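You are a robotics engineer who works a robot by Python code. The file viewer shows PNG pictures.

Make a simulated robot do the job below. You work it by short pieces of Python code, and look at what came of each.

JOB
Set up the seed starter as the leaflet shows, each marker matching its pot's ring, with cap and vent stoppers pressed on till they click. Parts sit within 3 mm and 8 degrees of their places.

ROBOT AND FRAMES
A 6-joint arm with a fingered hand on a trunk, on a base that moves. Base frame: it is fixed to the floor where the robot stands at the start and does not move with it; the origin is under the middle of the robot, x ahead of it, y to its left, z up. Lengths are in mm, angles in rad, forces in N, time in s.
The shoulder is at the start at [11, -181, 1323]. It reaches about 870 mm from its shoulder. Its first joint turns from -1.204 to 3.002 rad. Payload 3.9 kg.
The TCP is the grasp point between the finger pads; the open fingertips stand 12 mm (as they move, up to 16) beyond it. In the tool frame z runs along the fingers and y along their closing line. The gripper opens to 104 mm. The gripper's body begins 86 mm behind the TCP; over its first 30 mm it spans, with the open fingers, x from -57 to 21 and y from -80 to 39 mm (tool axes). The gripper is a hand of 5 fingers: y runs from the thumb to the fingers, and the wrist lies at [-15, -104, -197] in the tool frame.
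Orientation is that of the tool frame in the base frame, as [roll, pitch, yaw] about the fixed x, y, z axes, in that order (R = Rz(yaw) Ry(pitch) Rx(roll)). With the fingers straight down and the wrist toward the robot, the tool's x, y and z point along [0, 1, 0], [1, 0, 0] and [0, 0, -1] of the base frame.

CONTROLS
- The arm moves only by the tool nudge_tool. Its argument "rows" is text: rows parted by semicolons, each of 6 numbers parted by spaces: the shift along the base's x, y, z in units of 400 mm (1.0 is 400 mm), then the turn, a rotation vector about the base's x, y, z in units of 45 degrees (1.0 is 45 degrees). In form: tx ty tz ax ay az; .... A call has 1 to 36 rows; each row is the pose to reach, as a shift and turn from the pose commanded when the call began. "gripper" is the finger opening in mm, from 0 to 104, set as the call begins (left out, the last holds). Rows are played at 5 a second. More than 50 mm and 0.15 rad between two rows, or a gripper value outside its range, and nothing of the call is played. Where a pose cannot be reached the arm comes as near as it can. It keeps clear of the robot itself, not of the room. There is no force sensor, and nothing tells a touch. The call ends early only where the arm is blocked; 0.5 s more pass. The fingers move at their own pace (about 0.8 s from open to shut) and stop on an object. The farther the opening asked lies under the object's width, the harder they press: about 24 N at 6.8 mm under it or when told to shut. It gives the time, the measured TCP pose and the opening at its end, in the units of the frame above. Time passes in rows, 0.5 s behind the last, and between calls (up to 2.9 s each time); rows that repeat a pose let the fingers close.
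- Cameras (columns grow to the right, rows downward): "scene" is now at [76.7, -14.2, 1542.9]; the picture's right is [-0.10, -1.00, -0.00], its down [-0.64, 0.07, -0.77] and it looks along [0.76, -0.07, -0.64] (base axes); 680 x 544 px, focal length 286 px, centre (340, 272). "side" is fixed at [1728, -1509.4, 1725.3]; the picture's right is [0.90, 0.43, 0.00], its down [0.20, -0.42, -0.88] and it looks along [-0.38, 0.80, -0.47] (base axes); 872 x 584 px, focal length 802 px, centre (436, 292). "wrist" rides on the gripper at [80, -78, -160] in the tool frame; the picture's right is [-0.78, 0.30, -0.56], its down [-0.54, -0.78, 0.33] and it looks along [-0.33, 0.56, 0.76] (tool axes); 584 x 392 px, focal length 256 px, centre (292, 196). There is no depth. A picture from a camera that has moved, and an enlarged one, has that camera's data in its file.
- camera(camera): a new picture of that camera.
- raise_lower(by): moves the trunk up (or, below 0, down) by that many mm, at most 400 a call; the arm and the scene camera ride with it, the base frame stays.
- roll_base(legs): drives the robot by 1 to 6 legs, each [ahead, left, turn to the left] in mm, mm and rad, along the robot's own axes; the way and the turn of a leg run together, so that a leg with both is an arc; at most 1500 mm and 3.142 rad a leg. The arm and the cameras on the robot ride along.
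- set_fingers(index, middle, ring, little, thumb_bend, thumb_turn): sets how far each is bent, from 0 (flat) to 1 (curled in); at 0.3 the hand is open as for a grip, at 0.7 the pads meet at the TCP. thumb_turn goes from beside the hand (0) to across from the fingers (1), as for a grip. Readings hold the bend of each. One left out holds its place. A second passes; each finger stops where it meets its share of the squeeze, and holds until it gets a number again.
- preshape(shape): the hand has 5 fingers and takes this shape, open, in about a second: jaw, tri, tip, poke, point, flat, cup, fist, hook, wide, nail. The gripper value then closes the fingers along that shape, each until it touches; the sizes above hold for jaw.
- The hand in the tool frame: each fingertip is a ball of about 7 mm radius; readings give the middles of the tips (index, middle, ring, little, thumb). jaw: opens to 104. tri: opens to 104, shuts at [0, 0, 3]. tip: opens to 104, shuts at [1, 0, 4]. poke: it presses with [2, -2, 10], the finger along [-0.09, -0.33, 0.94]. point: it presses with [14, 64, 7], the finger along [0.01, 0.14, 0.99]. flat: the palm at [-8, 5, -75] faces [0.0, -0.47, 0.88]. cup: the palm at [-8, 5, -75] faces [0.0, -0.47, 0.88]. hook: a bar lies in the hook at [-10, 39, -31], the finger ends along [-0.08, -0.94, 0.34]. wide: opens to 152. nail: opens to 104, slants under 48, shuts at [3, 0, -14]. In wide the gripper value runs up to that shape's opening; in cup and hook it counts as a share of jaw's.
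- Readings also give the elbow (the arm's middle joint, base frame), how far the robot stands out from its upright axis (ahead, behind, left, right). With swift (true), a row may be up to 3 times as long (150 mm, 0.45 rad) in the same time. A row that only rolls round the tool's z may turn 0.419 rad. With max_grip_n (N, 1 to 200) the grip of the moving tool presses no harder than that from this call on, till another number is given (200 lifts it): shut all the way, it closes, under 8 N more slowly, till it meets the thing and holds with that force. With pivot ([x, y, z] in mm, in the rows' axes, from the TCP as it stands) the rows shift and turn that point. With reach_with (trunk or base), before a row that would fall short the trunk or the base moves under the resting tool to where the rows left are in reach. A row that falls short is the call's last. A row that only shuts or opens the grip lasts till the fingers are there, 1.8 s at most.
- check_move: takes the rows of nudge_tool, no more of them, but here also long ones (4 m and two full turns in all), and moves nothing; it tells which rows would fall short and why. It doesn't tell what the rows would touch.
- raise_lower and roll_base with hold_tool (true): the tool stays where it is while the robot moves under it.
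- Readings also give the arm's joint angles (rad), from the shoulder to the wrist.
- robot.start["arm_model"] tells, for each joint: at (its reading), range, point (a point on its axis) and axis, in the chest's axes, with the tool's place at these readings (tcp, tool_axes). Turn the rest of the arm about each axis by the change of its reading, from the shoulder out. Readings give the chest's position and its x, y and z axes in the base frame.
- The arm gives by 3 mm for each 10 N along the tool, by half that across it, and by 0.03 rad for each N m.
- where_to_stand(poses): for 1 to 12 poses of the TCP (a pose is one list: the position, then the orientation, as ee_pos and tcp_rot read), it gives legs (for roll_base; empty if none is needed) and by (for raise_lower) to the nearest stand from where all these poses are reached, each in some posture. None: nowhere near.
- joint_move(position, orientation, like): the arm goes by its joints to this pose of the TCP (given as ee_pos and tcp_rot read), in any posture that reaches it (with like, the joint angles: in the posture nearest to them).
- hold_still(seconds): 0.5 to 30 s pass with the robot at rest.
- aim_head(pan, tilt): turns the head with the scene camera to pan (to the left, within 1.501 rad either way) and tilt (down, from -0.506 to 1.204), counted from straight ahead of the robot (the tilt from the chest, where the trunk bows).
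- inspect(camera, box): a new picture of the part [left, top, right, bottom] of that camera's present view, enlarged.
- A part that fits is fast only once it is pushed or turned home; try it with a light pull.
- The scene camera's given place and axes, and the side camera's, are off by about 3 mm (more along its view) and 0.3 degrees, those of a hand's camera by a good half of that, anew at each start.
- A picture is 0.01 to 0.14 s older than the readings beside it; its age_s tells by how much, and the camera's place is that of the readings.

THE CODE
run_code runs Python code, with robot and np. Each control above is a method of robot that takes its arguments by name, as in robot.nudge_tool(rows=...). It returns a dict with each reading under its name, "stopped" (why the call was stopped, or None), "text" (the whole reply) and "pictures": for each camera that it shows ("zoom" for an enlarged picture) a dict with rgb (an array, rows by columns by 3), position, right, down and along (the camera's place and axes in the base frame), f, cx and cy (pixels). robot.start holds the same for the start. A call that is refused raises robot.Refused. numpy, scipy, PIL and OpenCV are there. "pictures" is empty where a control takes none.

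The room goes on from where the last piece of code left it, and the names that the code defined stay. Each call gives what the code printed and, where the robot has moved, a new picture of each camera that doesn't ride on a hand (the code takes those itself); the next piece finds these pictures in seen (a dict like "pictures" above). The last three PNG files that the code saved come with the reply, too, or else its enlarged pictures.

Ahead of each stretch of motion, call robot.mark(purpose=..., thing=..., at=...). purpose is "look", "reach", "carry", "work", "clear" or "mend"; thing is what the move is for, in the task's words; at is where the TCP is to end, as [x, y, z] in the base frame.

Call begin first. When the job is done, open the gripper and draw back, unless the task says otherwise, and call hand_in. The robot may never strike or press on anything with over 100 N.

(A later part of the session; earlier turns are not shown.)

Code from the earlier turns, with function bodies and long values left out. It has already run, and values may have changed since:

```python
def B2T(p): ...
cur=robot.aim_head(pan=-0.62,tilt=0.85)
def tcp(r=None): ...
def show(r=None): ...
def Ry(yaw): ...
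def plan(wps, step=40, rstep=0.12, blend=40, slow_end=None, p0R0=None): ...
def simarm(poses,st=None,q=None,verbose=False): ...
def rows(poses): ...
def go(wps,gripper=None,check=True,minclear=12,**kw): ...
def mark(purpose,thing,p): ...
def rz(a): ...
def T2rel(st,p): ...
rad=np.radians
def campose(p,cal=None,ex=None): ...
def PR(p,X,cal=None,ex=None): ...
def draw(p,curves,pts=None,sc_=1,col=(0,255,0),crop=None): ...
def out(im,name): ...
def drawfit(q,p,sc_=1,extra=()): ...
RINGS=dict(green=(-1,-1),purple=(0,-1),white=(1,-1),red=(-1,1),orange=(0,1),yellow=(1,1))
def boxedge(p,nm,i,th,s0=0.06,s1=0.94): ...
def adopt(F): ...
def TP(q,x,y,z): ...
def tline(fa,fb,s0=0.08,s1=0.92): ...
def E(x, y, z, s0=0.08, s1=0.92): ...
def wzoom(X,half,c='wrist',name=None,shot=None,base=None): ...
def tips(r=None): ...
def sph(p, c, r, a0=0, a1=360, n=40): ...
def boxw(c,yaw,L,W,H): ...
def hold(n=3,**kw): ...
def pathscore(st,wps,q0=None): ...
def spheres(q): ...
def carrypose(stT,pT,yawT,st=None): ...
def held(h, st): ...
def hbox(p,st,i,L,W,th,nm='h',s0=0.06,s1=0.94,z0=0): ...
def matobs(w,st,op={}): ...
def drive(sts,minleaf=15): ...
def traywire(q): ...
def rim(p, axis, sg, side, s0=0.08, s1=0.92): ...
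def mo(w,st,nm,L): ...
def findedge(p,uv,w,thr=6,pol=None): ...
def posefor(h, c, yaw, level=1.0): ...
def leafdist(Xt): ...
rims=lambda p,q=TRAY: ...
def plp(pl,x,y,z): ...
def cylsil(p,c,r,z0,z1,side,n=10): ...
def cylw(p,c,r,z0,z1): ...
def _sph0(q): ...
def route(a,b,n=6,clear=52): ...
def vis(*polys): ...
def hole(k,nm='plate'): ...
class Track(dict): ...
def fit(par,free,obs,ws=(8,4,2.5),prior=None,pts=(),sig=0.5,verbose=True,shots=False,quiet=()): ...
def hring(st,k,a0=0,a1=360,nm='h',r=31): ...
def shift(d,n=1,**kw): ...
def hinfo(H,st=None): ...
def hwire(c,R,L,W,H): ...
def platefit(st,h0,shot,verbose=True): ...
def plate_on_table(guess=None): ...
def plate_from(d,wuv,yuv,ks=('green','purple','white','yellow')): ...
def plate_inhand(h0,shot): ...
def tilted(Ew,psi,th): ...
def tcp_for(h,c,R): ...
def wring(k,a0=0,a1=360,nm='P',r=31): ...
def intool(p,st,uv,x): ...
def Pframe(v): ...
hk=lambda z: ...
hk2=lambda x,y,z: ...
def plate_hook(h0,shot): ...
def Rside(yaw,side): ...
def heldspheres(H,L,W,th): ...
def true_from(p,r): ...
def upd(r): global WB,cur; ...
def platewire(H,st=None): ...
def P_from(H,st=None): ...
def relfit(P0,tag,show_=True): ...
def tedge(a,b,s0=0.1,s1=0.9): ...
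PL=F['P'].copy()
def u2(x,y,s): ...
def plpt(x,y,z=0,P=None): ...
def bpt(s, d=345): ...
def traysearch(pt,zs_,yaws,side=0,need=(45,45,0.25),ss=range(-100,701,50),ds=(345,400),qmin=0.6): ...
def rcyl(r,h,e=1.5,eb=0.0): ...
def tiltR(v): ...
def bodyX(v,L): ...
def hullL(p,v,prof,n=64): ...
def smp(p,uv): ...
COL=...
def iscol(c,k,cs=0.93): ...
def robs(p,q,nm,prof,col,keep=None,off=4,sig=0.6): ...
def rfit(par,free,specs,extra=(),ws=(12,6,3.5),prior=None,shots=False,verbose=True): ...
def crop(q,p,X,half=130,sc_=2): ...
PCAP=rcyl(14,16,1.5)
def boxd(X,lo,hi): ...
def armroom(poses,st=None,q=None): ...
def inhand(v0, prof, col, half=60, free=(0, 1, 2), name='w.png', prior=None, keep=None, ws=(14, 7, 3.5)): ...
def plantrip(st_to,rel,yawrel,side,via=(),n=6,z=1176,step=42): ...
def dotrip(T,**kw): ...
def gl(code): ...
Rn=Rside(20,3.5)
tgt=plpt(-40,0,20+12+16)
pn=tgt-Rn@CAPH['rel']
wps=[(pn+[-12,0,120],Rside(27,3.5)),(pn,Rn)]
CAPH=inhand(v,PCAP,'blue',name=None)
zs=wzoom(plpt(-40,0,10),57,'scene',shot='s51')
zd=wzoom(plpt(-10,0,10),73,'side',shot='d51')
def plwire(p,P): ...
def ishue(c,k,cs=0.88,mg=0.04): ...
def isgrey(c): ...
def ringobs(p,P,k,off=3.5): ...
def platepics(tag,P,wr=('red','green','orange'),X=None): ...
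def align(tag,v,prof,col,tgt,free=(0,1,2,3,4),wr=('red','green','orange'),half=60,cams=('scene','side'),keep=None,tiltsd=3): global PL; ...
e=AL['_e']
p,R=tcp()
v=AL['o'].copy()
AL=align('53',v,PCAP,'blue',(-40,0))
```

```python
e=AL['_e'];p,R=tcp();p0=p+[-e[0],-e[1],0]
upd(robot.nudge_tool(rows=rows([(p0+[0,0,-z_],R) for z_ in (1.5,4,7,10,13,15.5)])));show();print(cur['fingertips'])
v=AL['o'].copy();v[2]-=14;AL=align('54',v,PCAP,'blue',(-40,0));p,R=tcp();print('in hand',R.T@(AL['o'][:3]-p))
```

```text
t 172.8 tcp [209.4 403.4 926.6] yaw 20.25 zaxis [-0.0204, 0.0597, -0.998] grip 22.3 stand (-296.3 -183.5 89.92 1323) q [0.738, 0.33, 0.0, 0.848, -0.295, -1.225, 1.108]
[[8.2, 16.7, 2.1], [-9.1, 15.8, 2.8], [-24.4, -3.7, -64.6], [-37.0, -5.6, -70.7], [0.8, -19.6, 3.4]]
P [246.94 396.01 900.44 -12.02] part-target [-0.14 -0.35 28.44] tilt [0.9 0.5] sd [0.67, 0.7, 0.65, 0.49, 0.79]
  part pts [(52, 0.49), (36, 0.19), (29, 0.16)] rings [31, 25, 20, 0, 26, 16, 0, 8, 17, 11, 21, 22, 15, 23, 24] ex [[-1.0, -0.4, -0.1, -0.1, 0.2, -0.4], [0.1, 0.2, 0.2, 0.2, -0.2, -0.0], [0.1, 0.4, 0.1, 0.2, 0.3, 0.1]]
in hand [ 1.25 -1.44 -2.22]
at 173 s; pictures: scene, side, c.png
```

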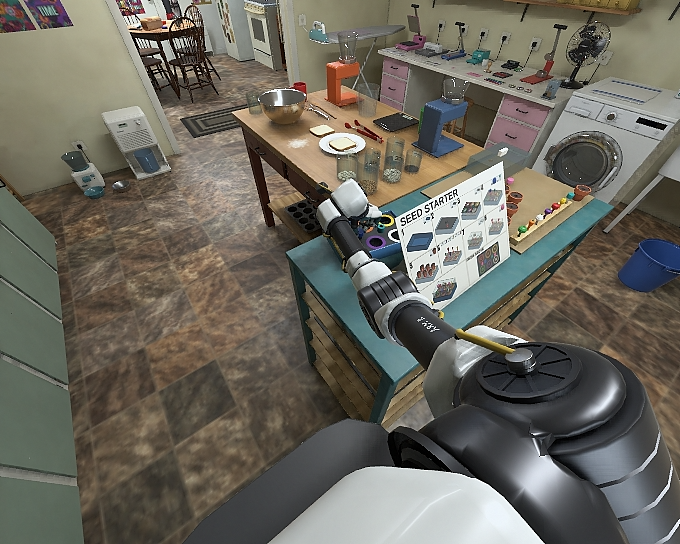

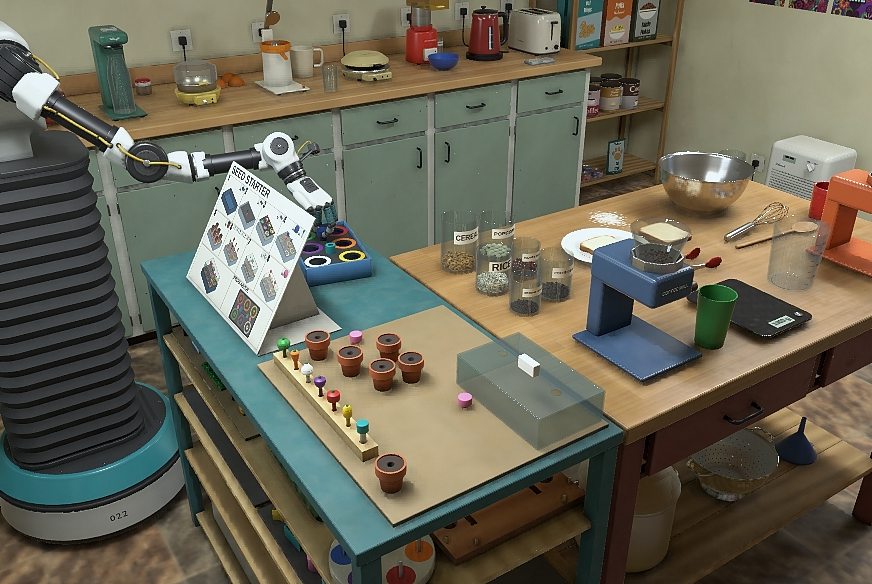

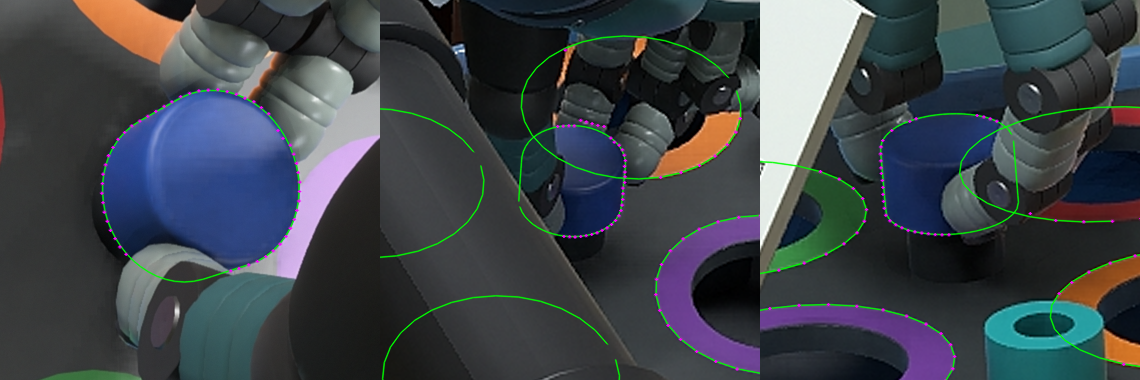

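```python
p,R=tcp();mark('work','blue cap',p-[0,0,5])
upd(robot.nudge_tool(rows=rows([(p+[0,0,-z_],R) for z_ in (0,2,4,5)]),gripper=12,max_grip_n=18));show();print(cur['fingertips'],B2T(cur['raw'][0]))
v=AL['o'].copy();v[2]-=2;AL=align('55',v,PCAP,'blue',(-40,0));p,R=tcp();print('in hand',R.T@(AL['o'][:3]-p))
```

```text
t 173.7 tcp [208.9 404.8 924.3] yaw 20.29 zaxis [-0.0196, 0.0633, -0.9978] grip 21.2 stand (-296.3 -183.5 89.92 1323) q [0.742, 0.328, 0.0, 0.831, -0.298, -1.211, 1.114]
[[8.9, 14.5, 3.1], [-9.1, 15.8, 2.8], [-24.4, -3.7, -64.6], [-37.0, -5.6, -70.7], [-0.6, -19.4, 2.1]] [209.33 402.6  925.6 ]
P [246.79 396.64 900.29 -12.01] part-target [-0.03 -0.04 27.45] tilt [0.8 0.4] sd [0.67, 0.7, 0.65, 0.47, 0.79]
  part pts [(49, 0.43), (36, 0.17), (31, 0.21)] rings [31, 26, 18, 0, 26, 15, 0, 8, 17, 10, 21, 22, 14, 23, 24] ex [[-1.1, -0.1, 0.3, 0.4, 0.5, -0.3], [0.1, -0.1, 0.0, -0.0, -0.3, 0.1], [0.2, 0.6, -0.1, 0.3, 0.2, 0.2]]
in hand [ 0.83 -1.15 -3.36]
at 174 s; pictures: scene, side, c.png
```

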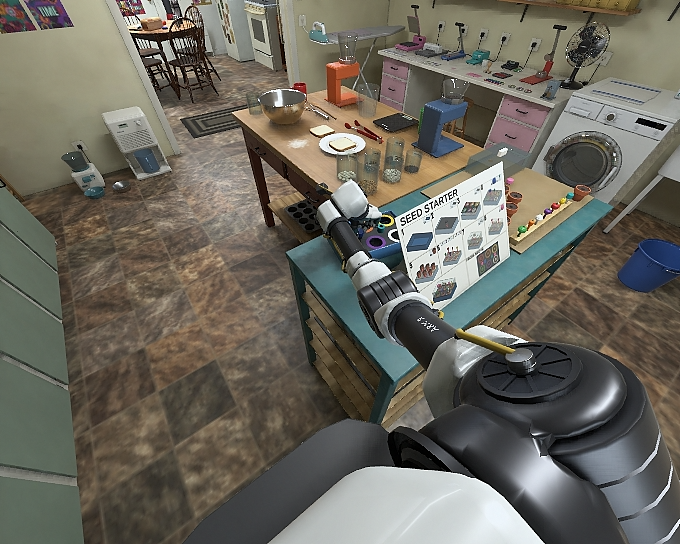

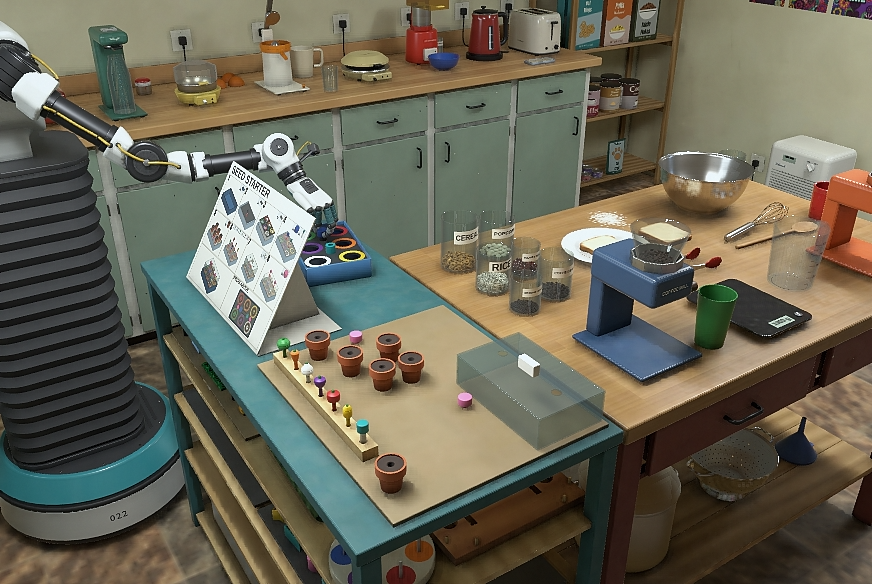

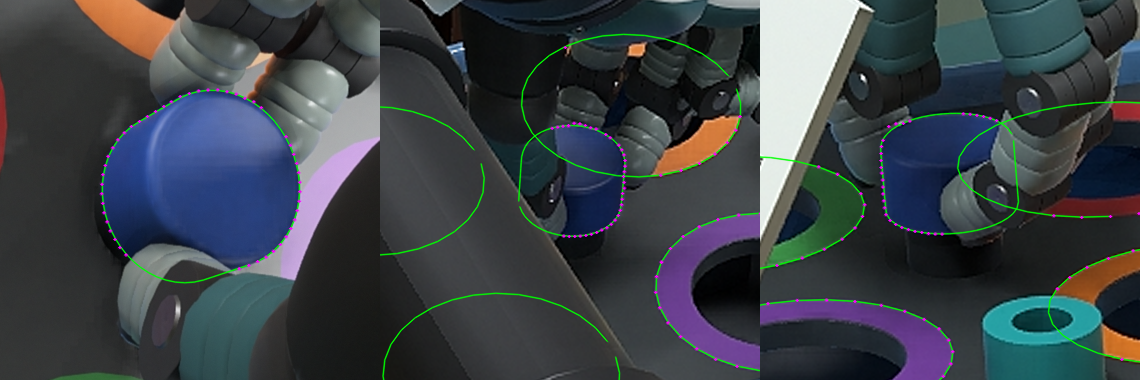

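```python
p,R=tcp()
upd(robot.nudge_tool(rows=rows([(p+[0,0,-z_],R) for z_ in (2,4)]),gripper=12,max_grip_n=24));show();print(cur['fingertips'],B2T(cur['raw'][0]))
v=AL['o'].copy();v[2]-=2;AL=align('56',v,PCAP,'blue',(-40,0));p,R=tcp();print('in hand',R.T@(AL['o'][:3]-p))
```

```text
t 174.4 tcp [208.6 405.  922.6] yaw 20.28 zaxis [-0.0183, 0.0666, -0.9976] grip 19.8 stand (-296.2 -183.4 89.92 1322) q [0.742, 0.328, 0.0, 0.82, -0.302, -1.199, 1.117]
[[8.9, 14.5, 3.1], [-10.1, 13.6, 3.2], [-24.4, -3.7, -64.6], [-37.0, -5.6, -70.7], [-0.8, -19.3, 3.2]] [207.37 404.45 921.9 ]
P [246.69 396.45 900.34 -12.02] part-target [ 0.03 -0.03 27.47] tilt [0.7 0.7] sd [0.67, 0.7, 0.66, 0.48, 0.77]
  part pts [(51, 0.46), (36, 0.15), (33, 0.19)] rings [31, 26, 18, 0, 26, 16, 0, 6, 16, 8, 21, 22, 14, 23, 24] ex [[0.0, 0.2, -0.2, 0.3, 0.2, -0.1], [-0.0, -0.0, 0.2, -0.1, -0.3, -0.1], [0.2, 0.5, 0.0, 0.1, 0.2, 0.2]]
in hand [ 0.5  -1.03 -5.15]
at 174 s; pictures: scene, side, c.png
```

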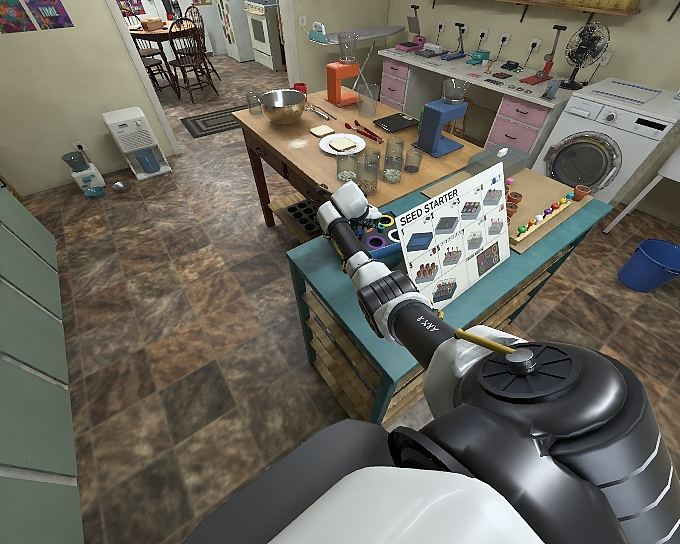

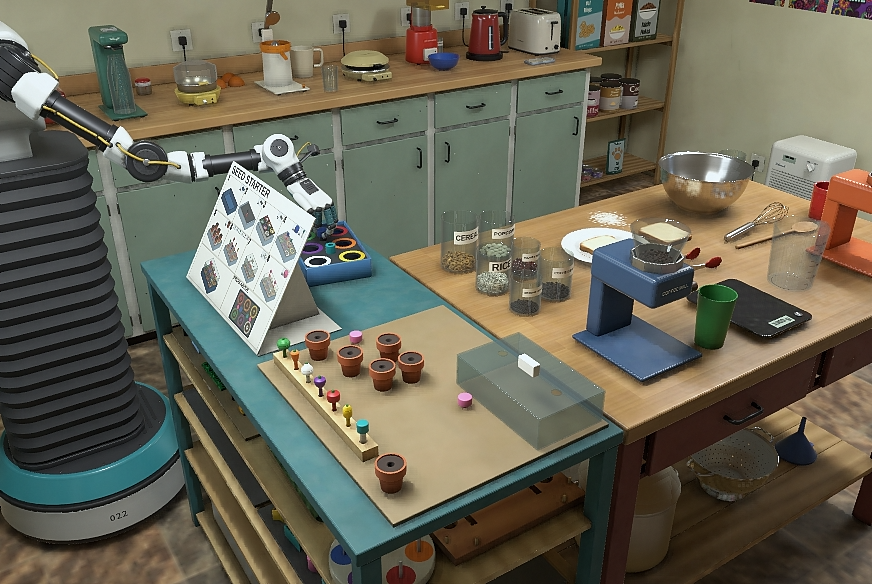

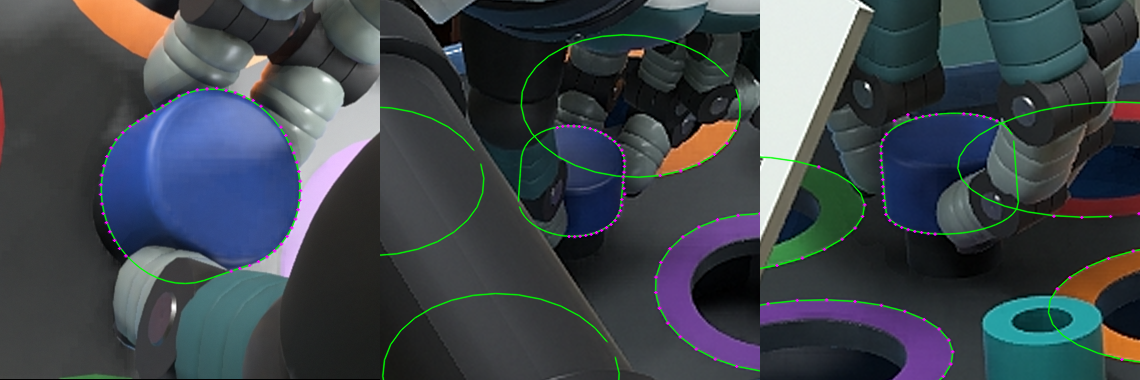

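```python
p,R=tcp()
upd(robot.nudge_tool(rows=rows([(p+[0,0,z_],R) for z_ in (6,11,13.5)]),gripper=12,max_grip_n=10));show();print(cur['fingertips'],B2T(cur['raw'][0]))
def platefree(tag,v,prof,col,tgt):
    pics,o=platepics(tag,PL,X=plpt(tgt[0],tgt[1],15));pics['wrist']=wzoom(np.array(v[:3])-[0,0,5],60,'wrist',shot='w'+tag,base=WB)
    pr={'o':(np.array(v,float),[9,9,9,3,3,1,1])}
    q=fit(dict(P=PL),['P'],o,ws=(14,7),shots=True,verbose=False);q['o']=np.array(v,float)
    q=rfit(q,['P',('o',[0,1,2,3,4])],[(pics[c_],'o',prof,col) for c_ in ('wrist','scene','side')],extra=o,ws=(12,5,3),prior=pr,shots=True,verbose=False)
    c,R=Pframe(q['P']);print('P',q['P'].round(2),'part in plate',(R.T@(q['o'][:3]-c)).round(2));return q
v=AL['o'].copy();v[2]+=2;Q=platefree('57',v,PCAP,'blue',(-40,0));out(np.zeros((8,8,3),np.uint8),'x.png')
```

```text
t 175.7 tcp [209.5 403.5 926.4] yaw 20.29 zaxis [-0.0219, 0.0562, -0.9982] grip 19.7 stand (-296.2 -183.4 89.92 1322) q [0.731, 0.33, 0.0, 0.862, -0.293, -1.236, 1.107]
[[9.3, 15.9, 4.5], [-7.4, 16.0, 3.2], [-24.4, -3.7, -64.6], [-37.0, -5.6, -70.7], [0.6, -19.1, 3.0]] [207.75 402.68 926.6 ]
P [247.21 396.13 901.09 -11.99   0.15   0.02] part in plate [-39.99  -0.03  27.49]
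at 176 s; pictures: scene, side, x.png
```

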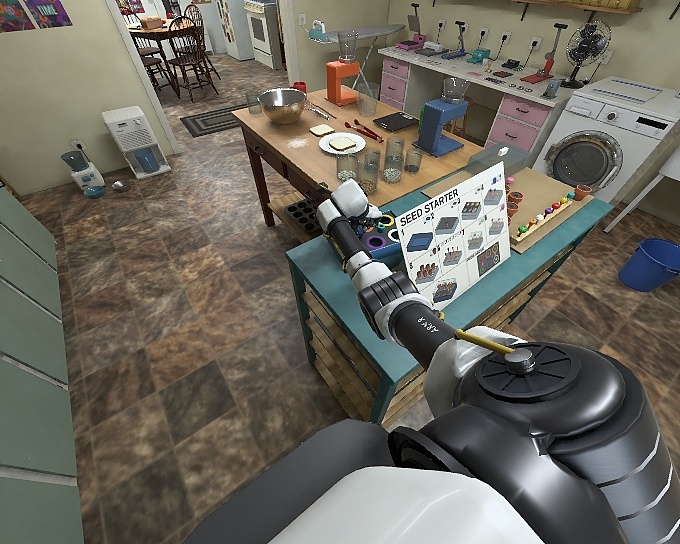

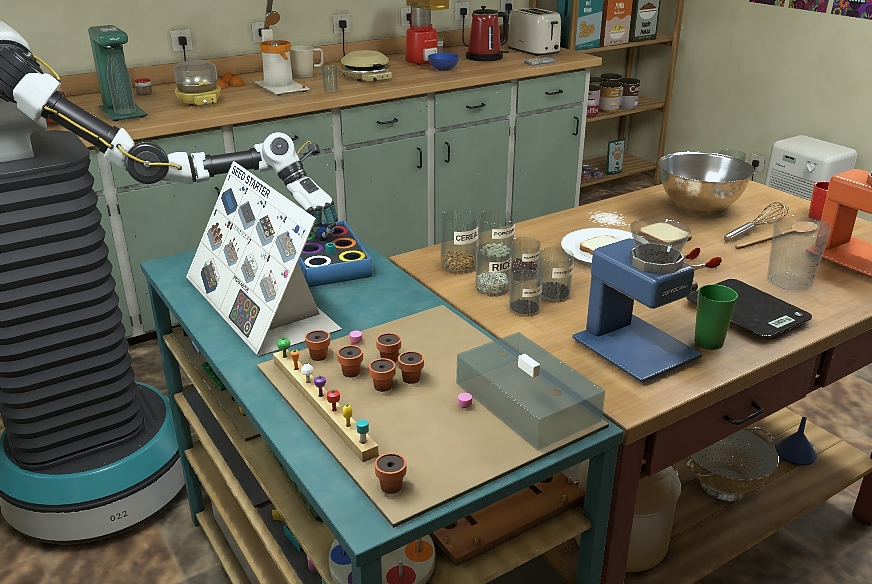

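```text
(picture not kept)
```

```python
shift([0,0,2.8],2)
v=Q['o'].copy();v[2]+=1.5;Q2=platefree('58',v,PCAP,'blue',(-40,0));out(np.zeros((8,8,3),np.uint8),'x.png')
```

```text
t 176.3 tcp [209.5 403.3 929.5] yaw 20.20 zaxis [-0.0214, 0.0567, -0.9982] grip 19.9 stand (-296.2 -183.4 89.92 1322) q [0.73, 0.332, 0.0, 0.874, -0.291, -1.244, 1.103]
   tips [[9.3, 15.9, 4.5], [-7.4, 16.0, 3.2], [0.6, -19.1, 3.0]]
P [246.91 396.33 903.43 -12.04   0.92  -0.18] part in plate [-40.03  -0.02  27.47]
at 176 s; pictures: scene, side, x.png
```

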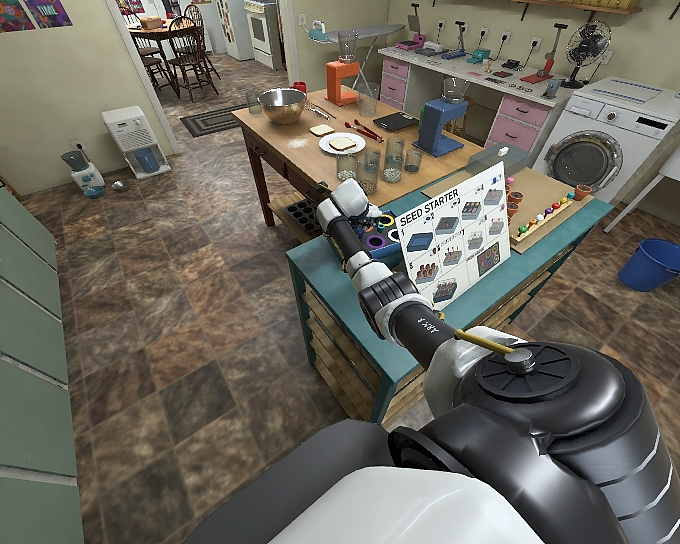

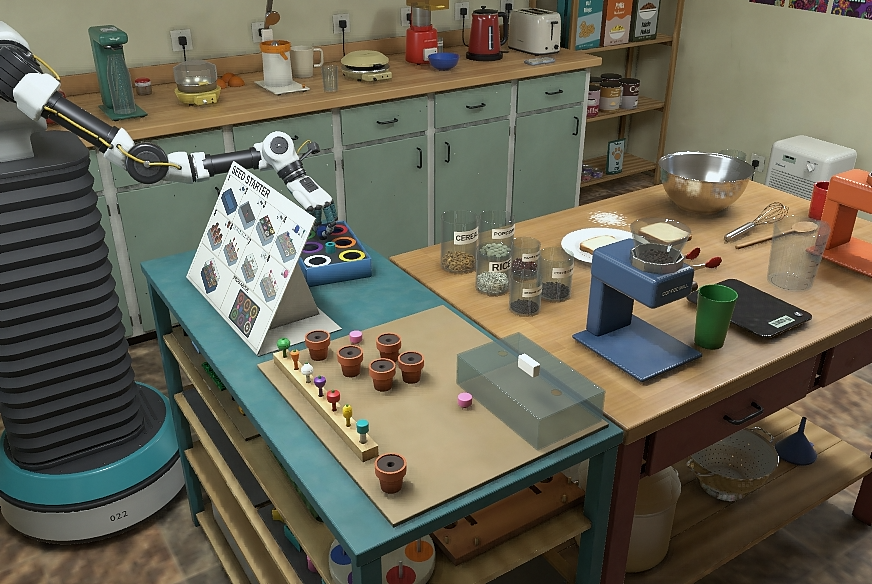

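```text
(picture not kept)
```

```python
p,R=tcp();ey=rz(rad(PL[3]))[:,1]
upd(robot.nudge_tool(rows=rows([(p-ey*1.0+[0,0,-1.2],R),(p-ey*1.1+[0,0,-4.6],R)])));show()
p,R=tcp();mark('clear','blue cap',p+[0,0,45])
upd(robot.nudge_tool(rows=rows([(p+[0,0,z_],R) for z_ in (0,6,22,45)]),gripper=42));show()
v=Q['o'].copy();Q3=platefree('59',v,PCAP,'blue',(-40,0));PL[:4]=Q3['P'][:4]
def frontsearch(pt,yaws,side=0,zs_=(100,0),need=(45,0.3),us=range(300,1101,50),hds=range(80,141,10),tilt=None):
    res=[]
    for u in us:
        for hd in hds:
            st=(u,-345,rad(hd),1322);rel=T2rel(st,pt)
            if not(300<rel[0]<720 and -700<rel[1]<-150):continue
            for yw in yaws:
                m=pathscore(st,[(np.array(pt,float)+[0,0,z],Rside(yw,side)) for z in zs_])
                if m is not None and m[0]>45 and m[1]>need[0] and m[2]>need[1] and m[3]>0.6:res.append((round(u+4*abs(hd-90)),u,hd,yw,m.round(2).tolist(),rel.round()[:2].tolist()))
    res.sort();return res
for x in frontsearch([959,117,920],[70,90,110])[:14]:print(x)
r=traysearch(plpt(40,0),[1150,1080,1020,960,925],[0,10,20],0)
for x in r[:8]:print(x)
z=wzoom([959,117,905],30,'side');out(z['rgb'],'d.png');z=wzoom(plpt(20,0,15),30,'side');out(z['rgb'],'d2.png')
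```

```text
t 177.2 tcp [208.3 402.7 925.4] yaw 20.23 zaxis [-0.0219, 0.0579, -0.9981] grip 19.9 stand (-296.2 -183.4 89.92 1322) q [0.728, 0.33, 0.0, 0.867, -0.293, -1.236, 1.107]
t 179.3 tcp [207.3 401.4 970.4] yaw 20.27 zaxis [-0.0228, 0.0565, -0.9981] grip 42.5 stand (-296.2 -183.4 89.92 1323) q [0.744, 0.347, 0.0, 0.99, -0.267, -1.363, 1.052]
P [245.93 395.38 900.91 -11.65   0.    -0.01] part in plate [-39.88  -0.01  27.45]
(300, 300, 90, 70, [279.22, 141.15, 0.9, 0.99], [462.0, -659.0])
(300, 300, 90, 90, [310.38, 149.57, 0.66, 0.69], [462.0, -659.0])
(340, 300, 80, 70, [279.2, 127.62, 0.67, 0.7], [569.0, -569.0])
(350, 350, 90, 70, [279.22, 136.98, 0.91, 1.27], [462.0, -609.0])
(350, 350, 90, 90, [310.45, 142.9, 0.89, 1.13], [462.0, -609.0])
(350, 350, 90, 110, [347.33, 147.53, 0.67, 0.8], [462.0, -609.0])
(390, 350, 80, 70, [279.22, 108.75, 0.7, 1.07], [561.0, -520.0])
(390, 350, 80, 90, [310.45, 122.76, 0.66, 0.89], [561.0, -520.0])
(400, 400, 90, 70, [279.22, 132.02, 0.87, 1.46], [462.0, -559.0])
(400, 400, 90, 90, [310.45, 139.65, 0.95, 1.37], [462.0, -559.0])
(400, 400, 90, 110, [347.36, 142.21, 0.77, 1.18], [462.0, -559.0])
(440, 400, 80, 70, [279.22, 92.98, 0.63, 1.29], [552.0, -470.0])
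(440, 400, 80, 90, [310.45, 107.51, 0.63, 1.19], [552.0, -470.0])
(440, 400, 80, 110, [347.35, 119.62, 0.53, 0.95], [552.0, -470.0])
(560, -342, -42, 75, 0, [53.04, 78.37, 0.27, 0.76], [577.0, -495.0])
(622, -397, -48, 85, 0, [57.17, 117.83, 0.32, 0.66], [494.0, -642.0])
(630, -345, 8, 65, 0, [63.46, 57.29, 0.27, 0.81], [610.0, -411.0])
(630, -345, 8, 65, 10, [56.44, 51.5, 0.3, 0.92], [610.0, -411.0])
(630, -345, 8, 65, 20, [45.0, 49.86, 0.32, 1.0], [610.0, -411.0])
(650, -345, 8, 55, 10, [65.32, 64.4, 0.4, 0.6], [672.0, -299.0])
(650, -345, 8, 55, 20, [54.91, 56.47, 0.42, 0.72], [672.0, -299.0])
(692, -400, 8, 75, 0, [63.91, 94.63, 0.3, 0.78], [544.0, -564.0])
at 179 s; pictures: scene, side, d.png, d2.png
```

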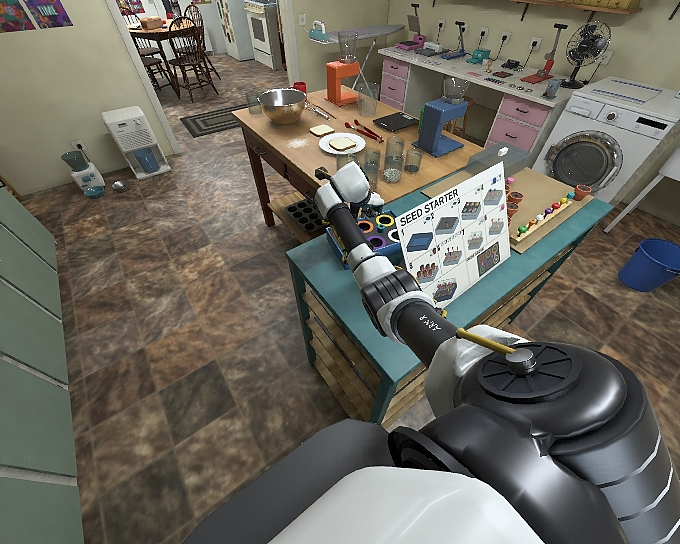

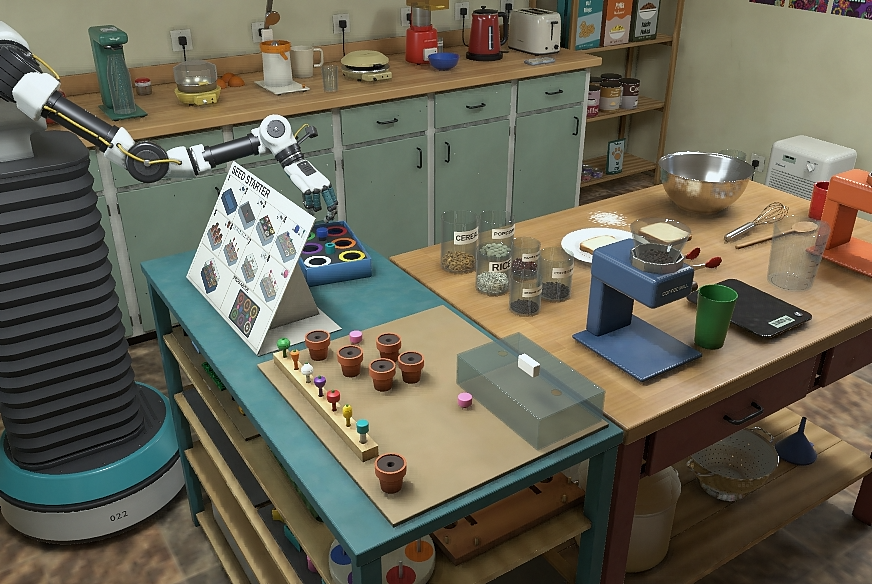

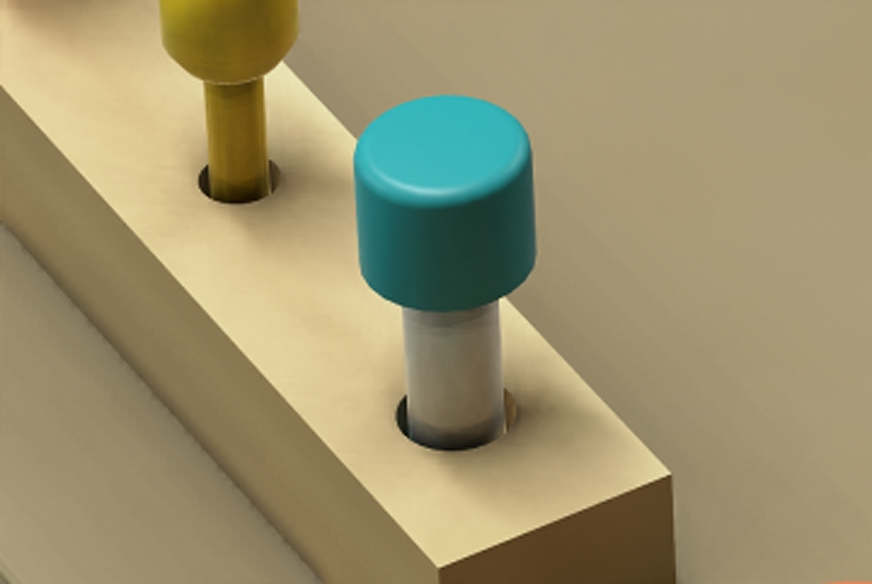

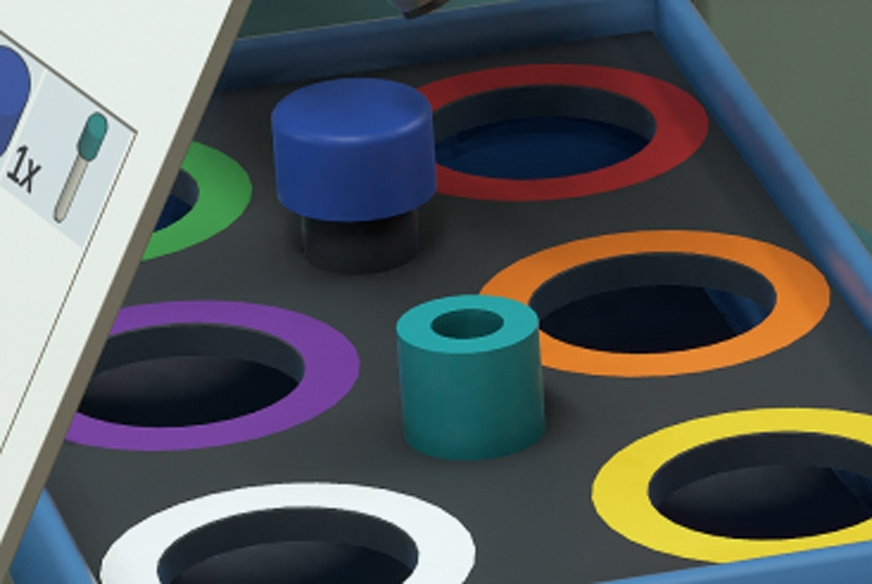

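```python
zf=wzoom([959,117,905],30,'side');o_,R_=campose(zf);D_=(np.array([959,117,905])-o_)@R_[:,2];print(D_,zf['f'],'head',178*D_/zf['f'],'stem',97*D_/zf['f'],'hole',123*D_/zf['f'])
o_,R_=campose(z);D_=(plpt(40,0,20)-o_)@R_[:,2];print(D_,'bore',73*D_/z['f'],'outer',142*D_/z['f'])
PFL=rcyl(9,14,1.5,0.5)
FL=rfit(dict(o=[959.3,117.1,925.1,0,0,0,0]),[('o',[0,2,5,6])],[(zf,'o',PFL,'teal')],ws=(20,10,5));out(drawfit(FL,zf),'d.png')
ST_F=(370,-345,rad(88));
p,R=tcp();T=plantrip(ST_F,(540,-520),-35,0,via=[(p+[-10,-5,90],None,0.2)],n=4)
```

```text
1318.2208249943124 11659.6 head 20.12447312506326 stem 10.966707264781665 hole 13.906237047094276
1941.537448987394 bore 12.402841746686017 outer 24.126075726430333
o [959.03 117.1  926.14   0.     0.     0.94  -2.11] +- [0.07, 0.06, 0.04, 0.11]
res [(40, 0.19)]
rows 8 arm [71.03 84.85  0.27] drive [ 50.  22. 177. 377.] len 719 arrive over [ 909.  177. 1176.]
at 179 s; pictures: d.png
```

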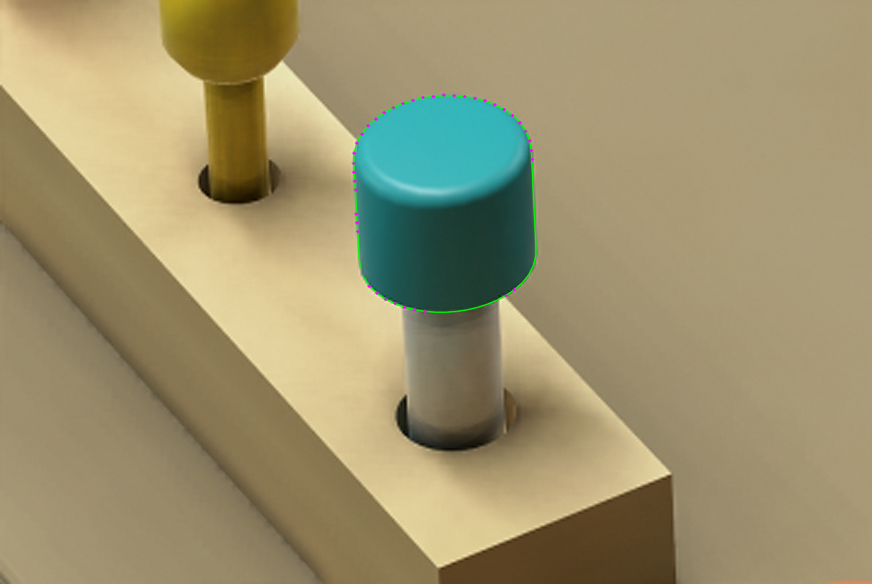

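```python
PFL=rcyl(10,16,1.5,0.5);fl=np.array([959.2,117.2,926.0,0,0,0,0])
mark('reach','teal float',[959,117,922]);dotrip(T,gripper=38)
Rg=Ry(85);pg=np.array([959.2,117.2,921.5])
go([(pg+[-8,10,130],Rg),(pg+[0,0,40],Rg)],step=42,slow_end=10)
def locate(v,prof,col,tag,half=55,cams=('scene','side'),free=(0,1,2),keep=None,ws=(14,7,3.5),name='c.png',zsd=1.0):
    v=np.array(v,float);pics=[wzoom(v[:3]-[0,0,6],half,'wrist',shot='w'+tag,base=WB)]+[wzoom(v[:3]-[0,0,6],dict(scene=57,side=73)[c_],c_,shot=c_+tag) for c_ in cams]
    q=rfit(dict(o=v),[('o',list(free))],[(p_,'o',prof,col,keep) for p_ in pics],ws=ws,shots=True,verbose=False,prior={'o':(v,[9,9,zsd,3,3,1,1])})
    # the hand's pose as this fit corrects it
    o_,Rc=campose(pics[0],None,q['ex_w'+tag]);o0,R0=campose(pics[0],None,np.zeros(6));dR=Rc@R0.T;p,R=tcp();pt=o_+dR@(p-o0)
    q['_d']=q['o'][:3]-pt;print('  part',q['o'].round(2),'hand corr',(pt-p).round(2),'part-hand',q['_d'].round(2),q['_res'])
    if name:out(np.hstack([crop(q,p_,q['o'][:3]-[0,0,8],*((190,1) if i==0 else (95,2))) for i,p_ in enumerate(pics)]),name)
    return q
L=locate(fl,PFL,'teal','60')
```

```text
t 181.3 tcp [ 225.2  357.1 1175.9] yaw 54.81 zaxis [0.0018, 0.004, -1.0] grip 37.9 stand (-296.2 -183.4 89.92 1322) q [0.853, 0.63, 0.0, 1.478, 0.251, -1.756, 0.38]
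t 188.1 tcp [ 909.   180.  1174.8] yaw 53.03 zaxis [0.0007, 0.0018, -1.0] grip 37.9 stand (365.1 -345.7 88.31 1322) q [0.853, 0.63, 0.0, 1.475, 0.251, -1.752, 0.38]
clear [ 50.  44. 177. 377.] None
t 190.5 tcp [956.5 116.8 961.8] yaw 84.86 zaxis [0.002, -0.0004, -1.0] grip 37.9 stand (365.0 -345.7 88.31 1323) q [0.251, 0.942, 0.0, 1.396, 0.97, -1.07, -0.098]
  part [960.36 118.27 925.51   0.     0.     0.     0.  ] hand corr [-0.01 -0.52  0.37] part-hand [  3.86   1.98 -36.71] [(43, 0.16), (64, 0.2), (52, 0.18)]
at 190 s; pictures: scene, side, c.png
```

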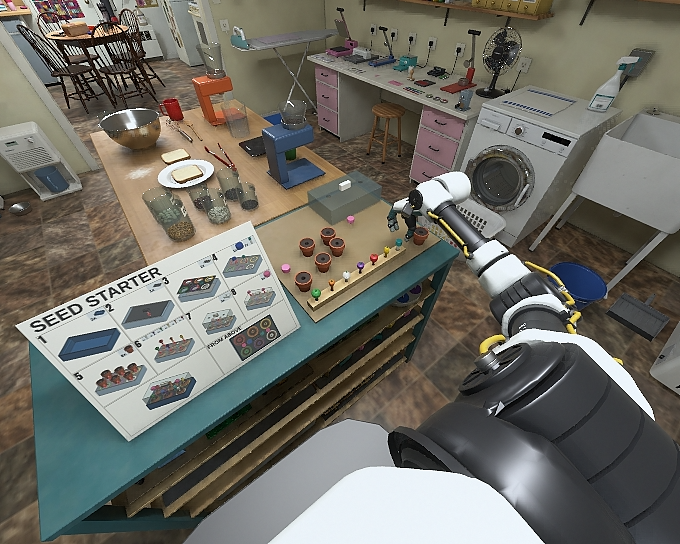

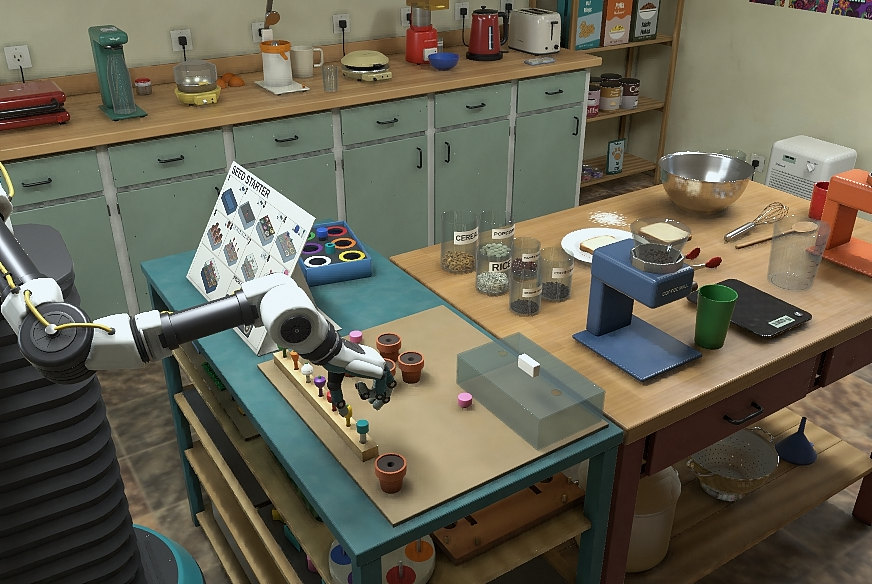

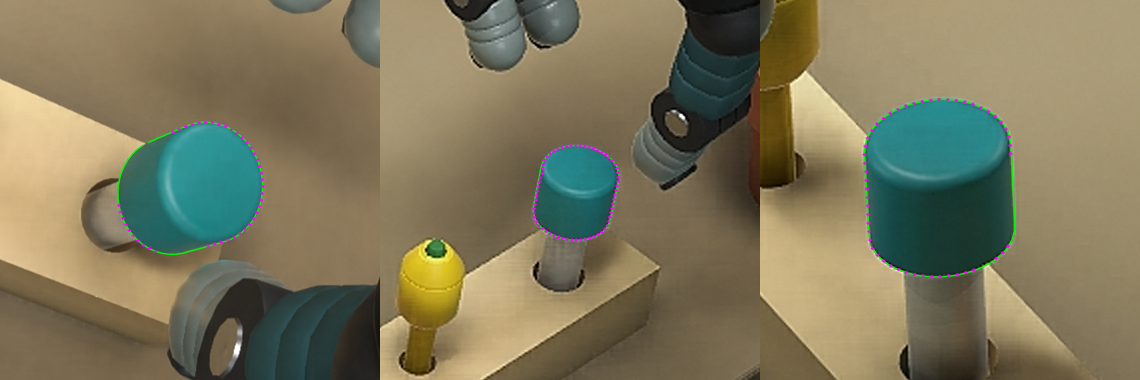

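```python
def pick(L,rel,R,force,cmd,step=16,n=3):
    p,_=tcp();pg=p+L['_d']-R@np.array(rel,float);h_=p[2]-pg[2]
    go([(pg+[0,0,h_*0.5],R),(pg,R)],step=step,blend=6,slow_end=5)
    hold(n,gripper=cmd,max_grip_n=force)
pick(L,(1.5,0.5,-4.5),Rg,6,6)
G1=inhand(L['o'],PFL,'teal',name='w1.png')
p,R=tcp();mark('carry','teal float',plpt(40,0,32))
go([(p+[0,0,50],R)],step=16,slow_end=16)
v=G1['o'].copy();v[:3]=tcp()[0]+tcp()[1]@G1['rel'];G2=inhand(v,PFL,'teal',name='w2.png');print(cur['fingertips'],cur['bend'])
zs=wzoom(v[:3]-[0,0,25],30,'scene');zd=wzoom(v[:3]-[0,0,25],45,'side');out(np.hstack([zs['rgb'],zd['rgb'][:544]]),'s.png')
```

```text
t 191.9 tcp [962.6 118.6 921.4] yaw 84.85 zaxis [0.0008, -0.002, -1.0] grip 37.9 stand (365.0 -345.7 88.31 1323) q [0.286, 0.862, 0.0, 1.271, 0.937, -1.018, -0.201]
t 193.3 tcp [962.5 119.1 921.4] yaw 84.83 zaxis [0.0007, -0.0023, -1.0] grip 14.7 stand (365.0 -345.7 88.31 1323) q [0.29, 0.862, 0.0, 1.269, 0.935, -1.019, -0.201]
   tips [[9.4, 14.9, 3.5], [-9.1, 13.9, 3.2], [0.2, -14.9, 3.4]] [0.64, 0.65, 0.99, 1.0, 0.65, 1.0]
  in hand [ 1.84  1.9  -5.91] tilt [0. 0.] sd [0.24, 0.21, 0.42] [(40, 0.35)]
t 194.7 tcp [962.1 117.  971.1] yaw 84.95 zaxis [-0.0044, 0.0037, -1.0] grip 14.8 stand (365.0 -345.7 88.31 1323) q [0.267, 0.958, 0.0, 1.384, 0.993, -1.079, -0.108]
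  in hand [ 1.91  1.81 -5.99] tilt [0. 0.] sd [0.21, 0.19, 0.39] [(43, 0.16)]
[[9.4, 14.9, 3.5], [-9.1, 13.9, 3.2], [-25.2, -6.1, -61.7], [-36.3, -7.1, -67.6], [0.2, -14.9, 3.4]] [0.64, 0.66, 1.0, 1.0, 0.64, 1.0]
at 195 s; pictures: scene, side, w1.png, w2.png, s.png
```

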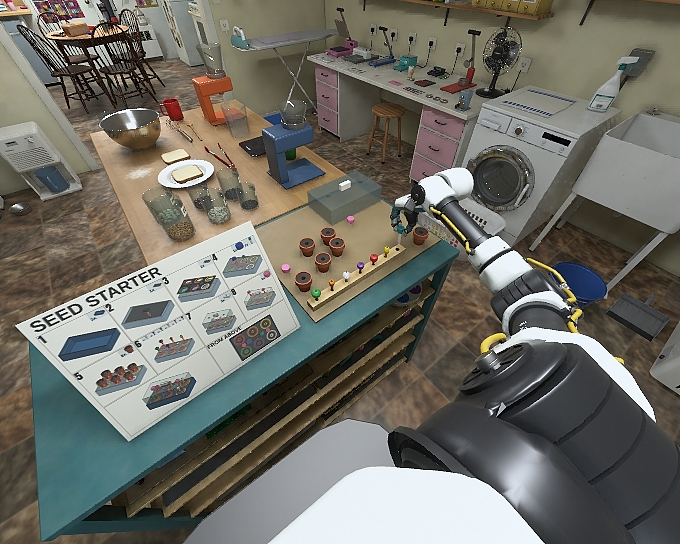

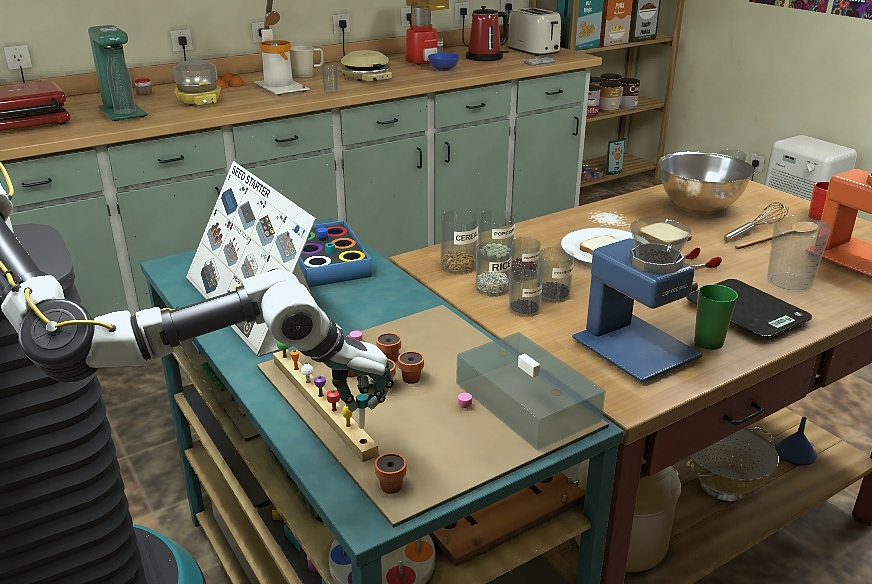

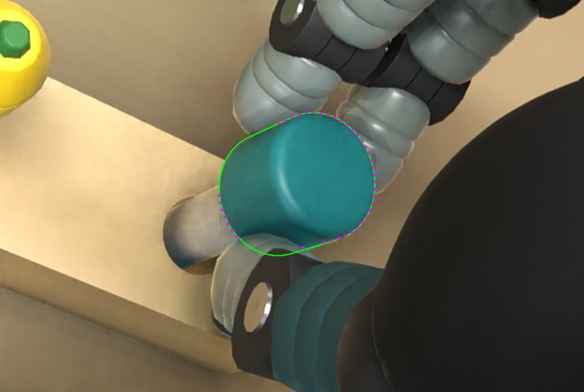

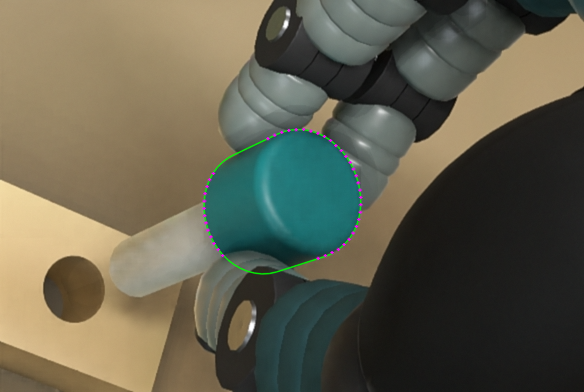

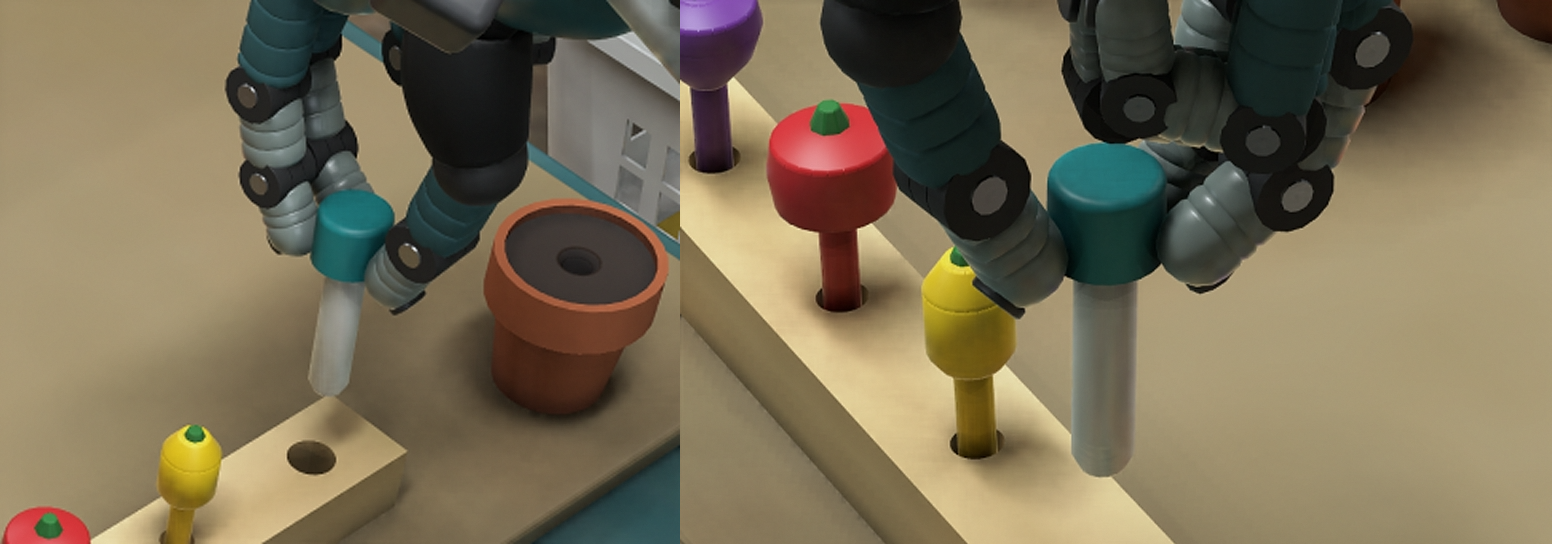

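```python
_iscol0=iscol
def iscol(c,k,cs=0.93):
    if k=='stem':
        ch=(c+4)/(c+4).sum(1,keepdims=True)-1/3;return (np.linalg.norm(ch,axis=1)<0.06)&(c.mean(1)>62)
    return _iscol0(c,k,cs)
def robs(p,q,nm,prof,col,keep=None,off=4,sig=0.6,outer=True):
    v=np.array(q[nm],float);L=hullL(p,v,prof);kp=np.ones(len(L),bool) if keep is None else keep(L)
    uv=PR(p,bodyX(v,L));t=np.roll(uv,-1,0)-np.roll(uv,1,0);d=np.stack([t[:,1],-t[:,0]],1);d/=np.linalg.norm(d,axis=1,keepdims=True);d*=np.sign(((uv-uv.mean(0))*d).sum())
    def mask(m):
        a=smp(p,m-off*d);b=smp(p,m+off*d);return iscol(a,col)&(~iscol(b,col)|(np.abs(a-b).max(1)>45))&kp
    return (p,lambda q:bodyX(q[nm],L),dict(mask=mask,thr=3,sig=sig))
PST=[(5.5,-16),(5.5,-52),(4,-55)];low=lambda L:L[:,2]<-22
pics=[wzoom(v[:3]-[0,0,20],h_,c_,shot=c_+'61') for c_,h_ in(('wrist',65),('scene',57),('side',73))]
v=G2['o'].copy();Q=rfit(dict(o=v),[('o',[0,1,2,3,4])],[(p_,'o',PFL,'teal') for p_ in pics]+[(p_,'o',PST,'stem',lambda L:(L[:,2]<-22)&(L[:,2]>-50)) for p_ in pics],ws=(10,5,3),shots=True)
out(np.hstack([crop(Q,p_,Q['o'][:3]-[0,0,25],*((260,1) if i==0 else (130,2))) for i,p_ in enumerate(pics)]),'c.png')
ST_G=(-345,-20,rad(70));p,R=tcp()
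T=plantrip(ST_G,(570,-470),-45,0,via=[(p+[-5,5,70],None,0.1)],n=4,z=1200)
print(pathscore((*ST_G,1322),[(plpt(40,0,z_),Ry(5)) for z_ in (280,200,120,60,30)]))
```

```text
o [960.47 119.22 976.66  -2.63   0.99   0.     0.  ] +- [0.8, 0.77, 0.83, 0.14, 0.18]
res [(43, 0.12), (54, 0.24), (41, 0.31), (13, 0.17), (29, 0.17), (24, 0.32)]
rows 9 arm [232.85 124.25   0.2 ] drive [ 49.  46. 169. 321.] len 889 arrive over [ 292.  355. 1200.]
[55.48 66.46  0.26  0.84]
at 195 s; pictures: c.png
```

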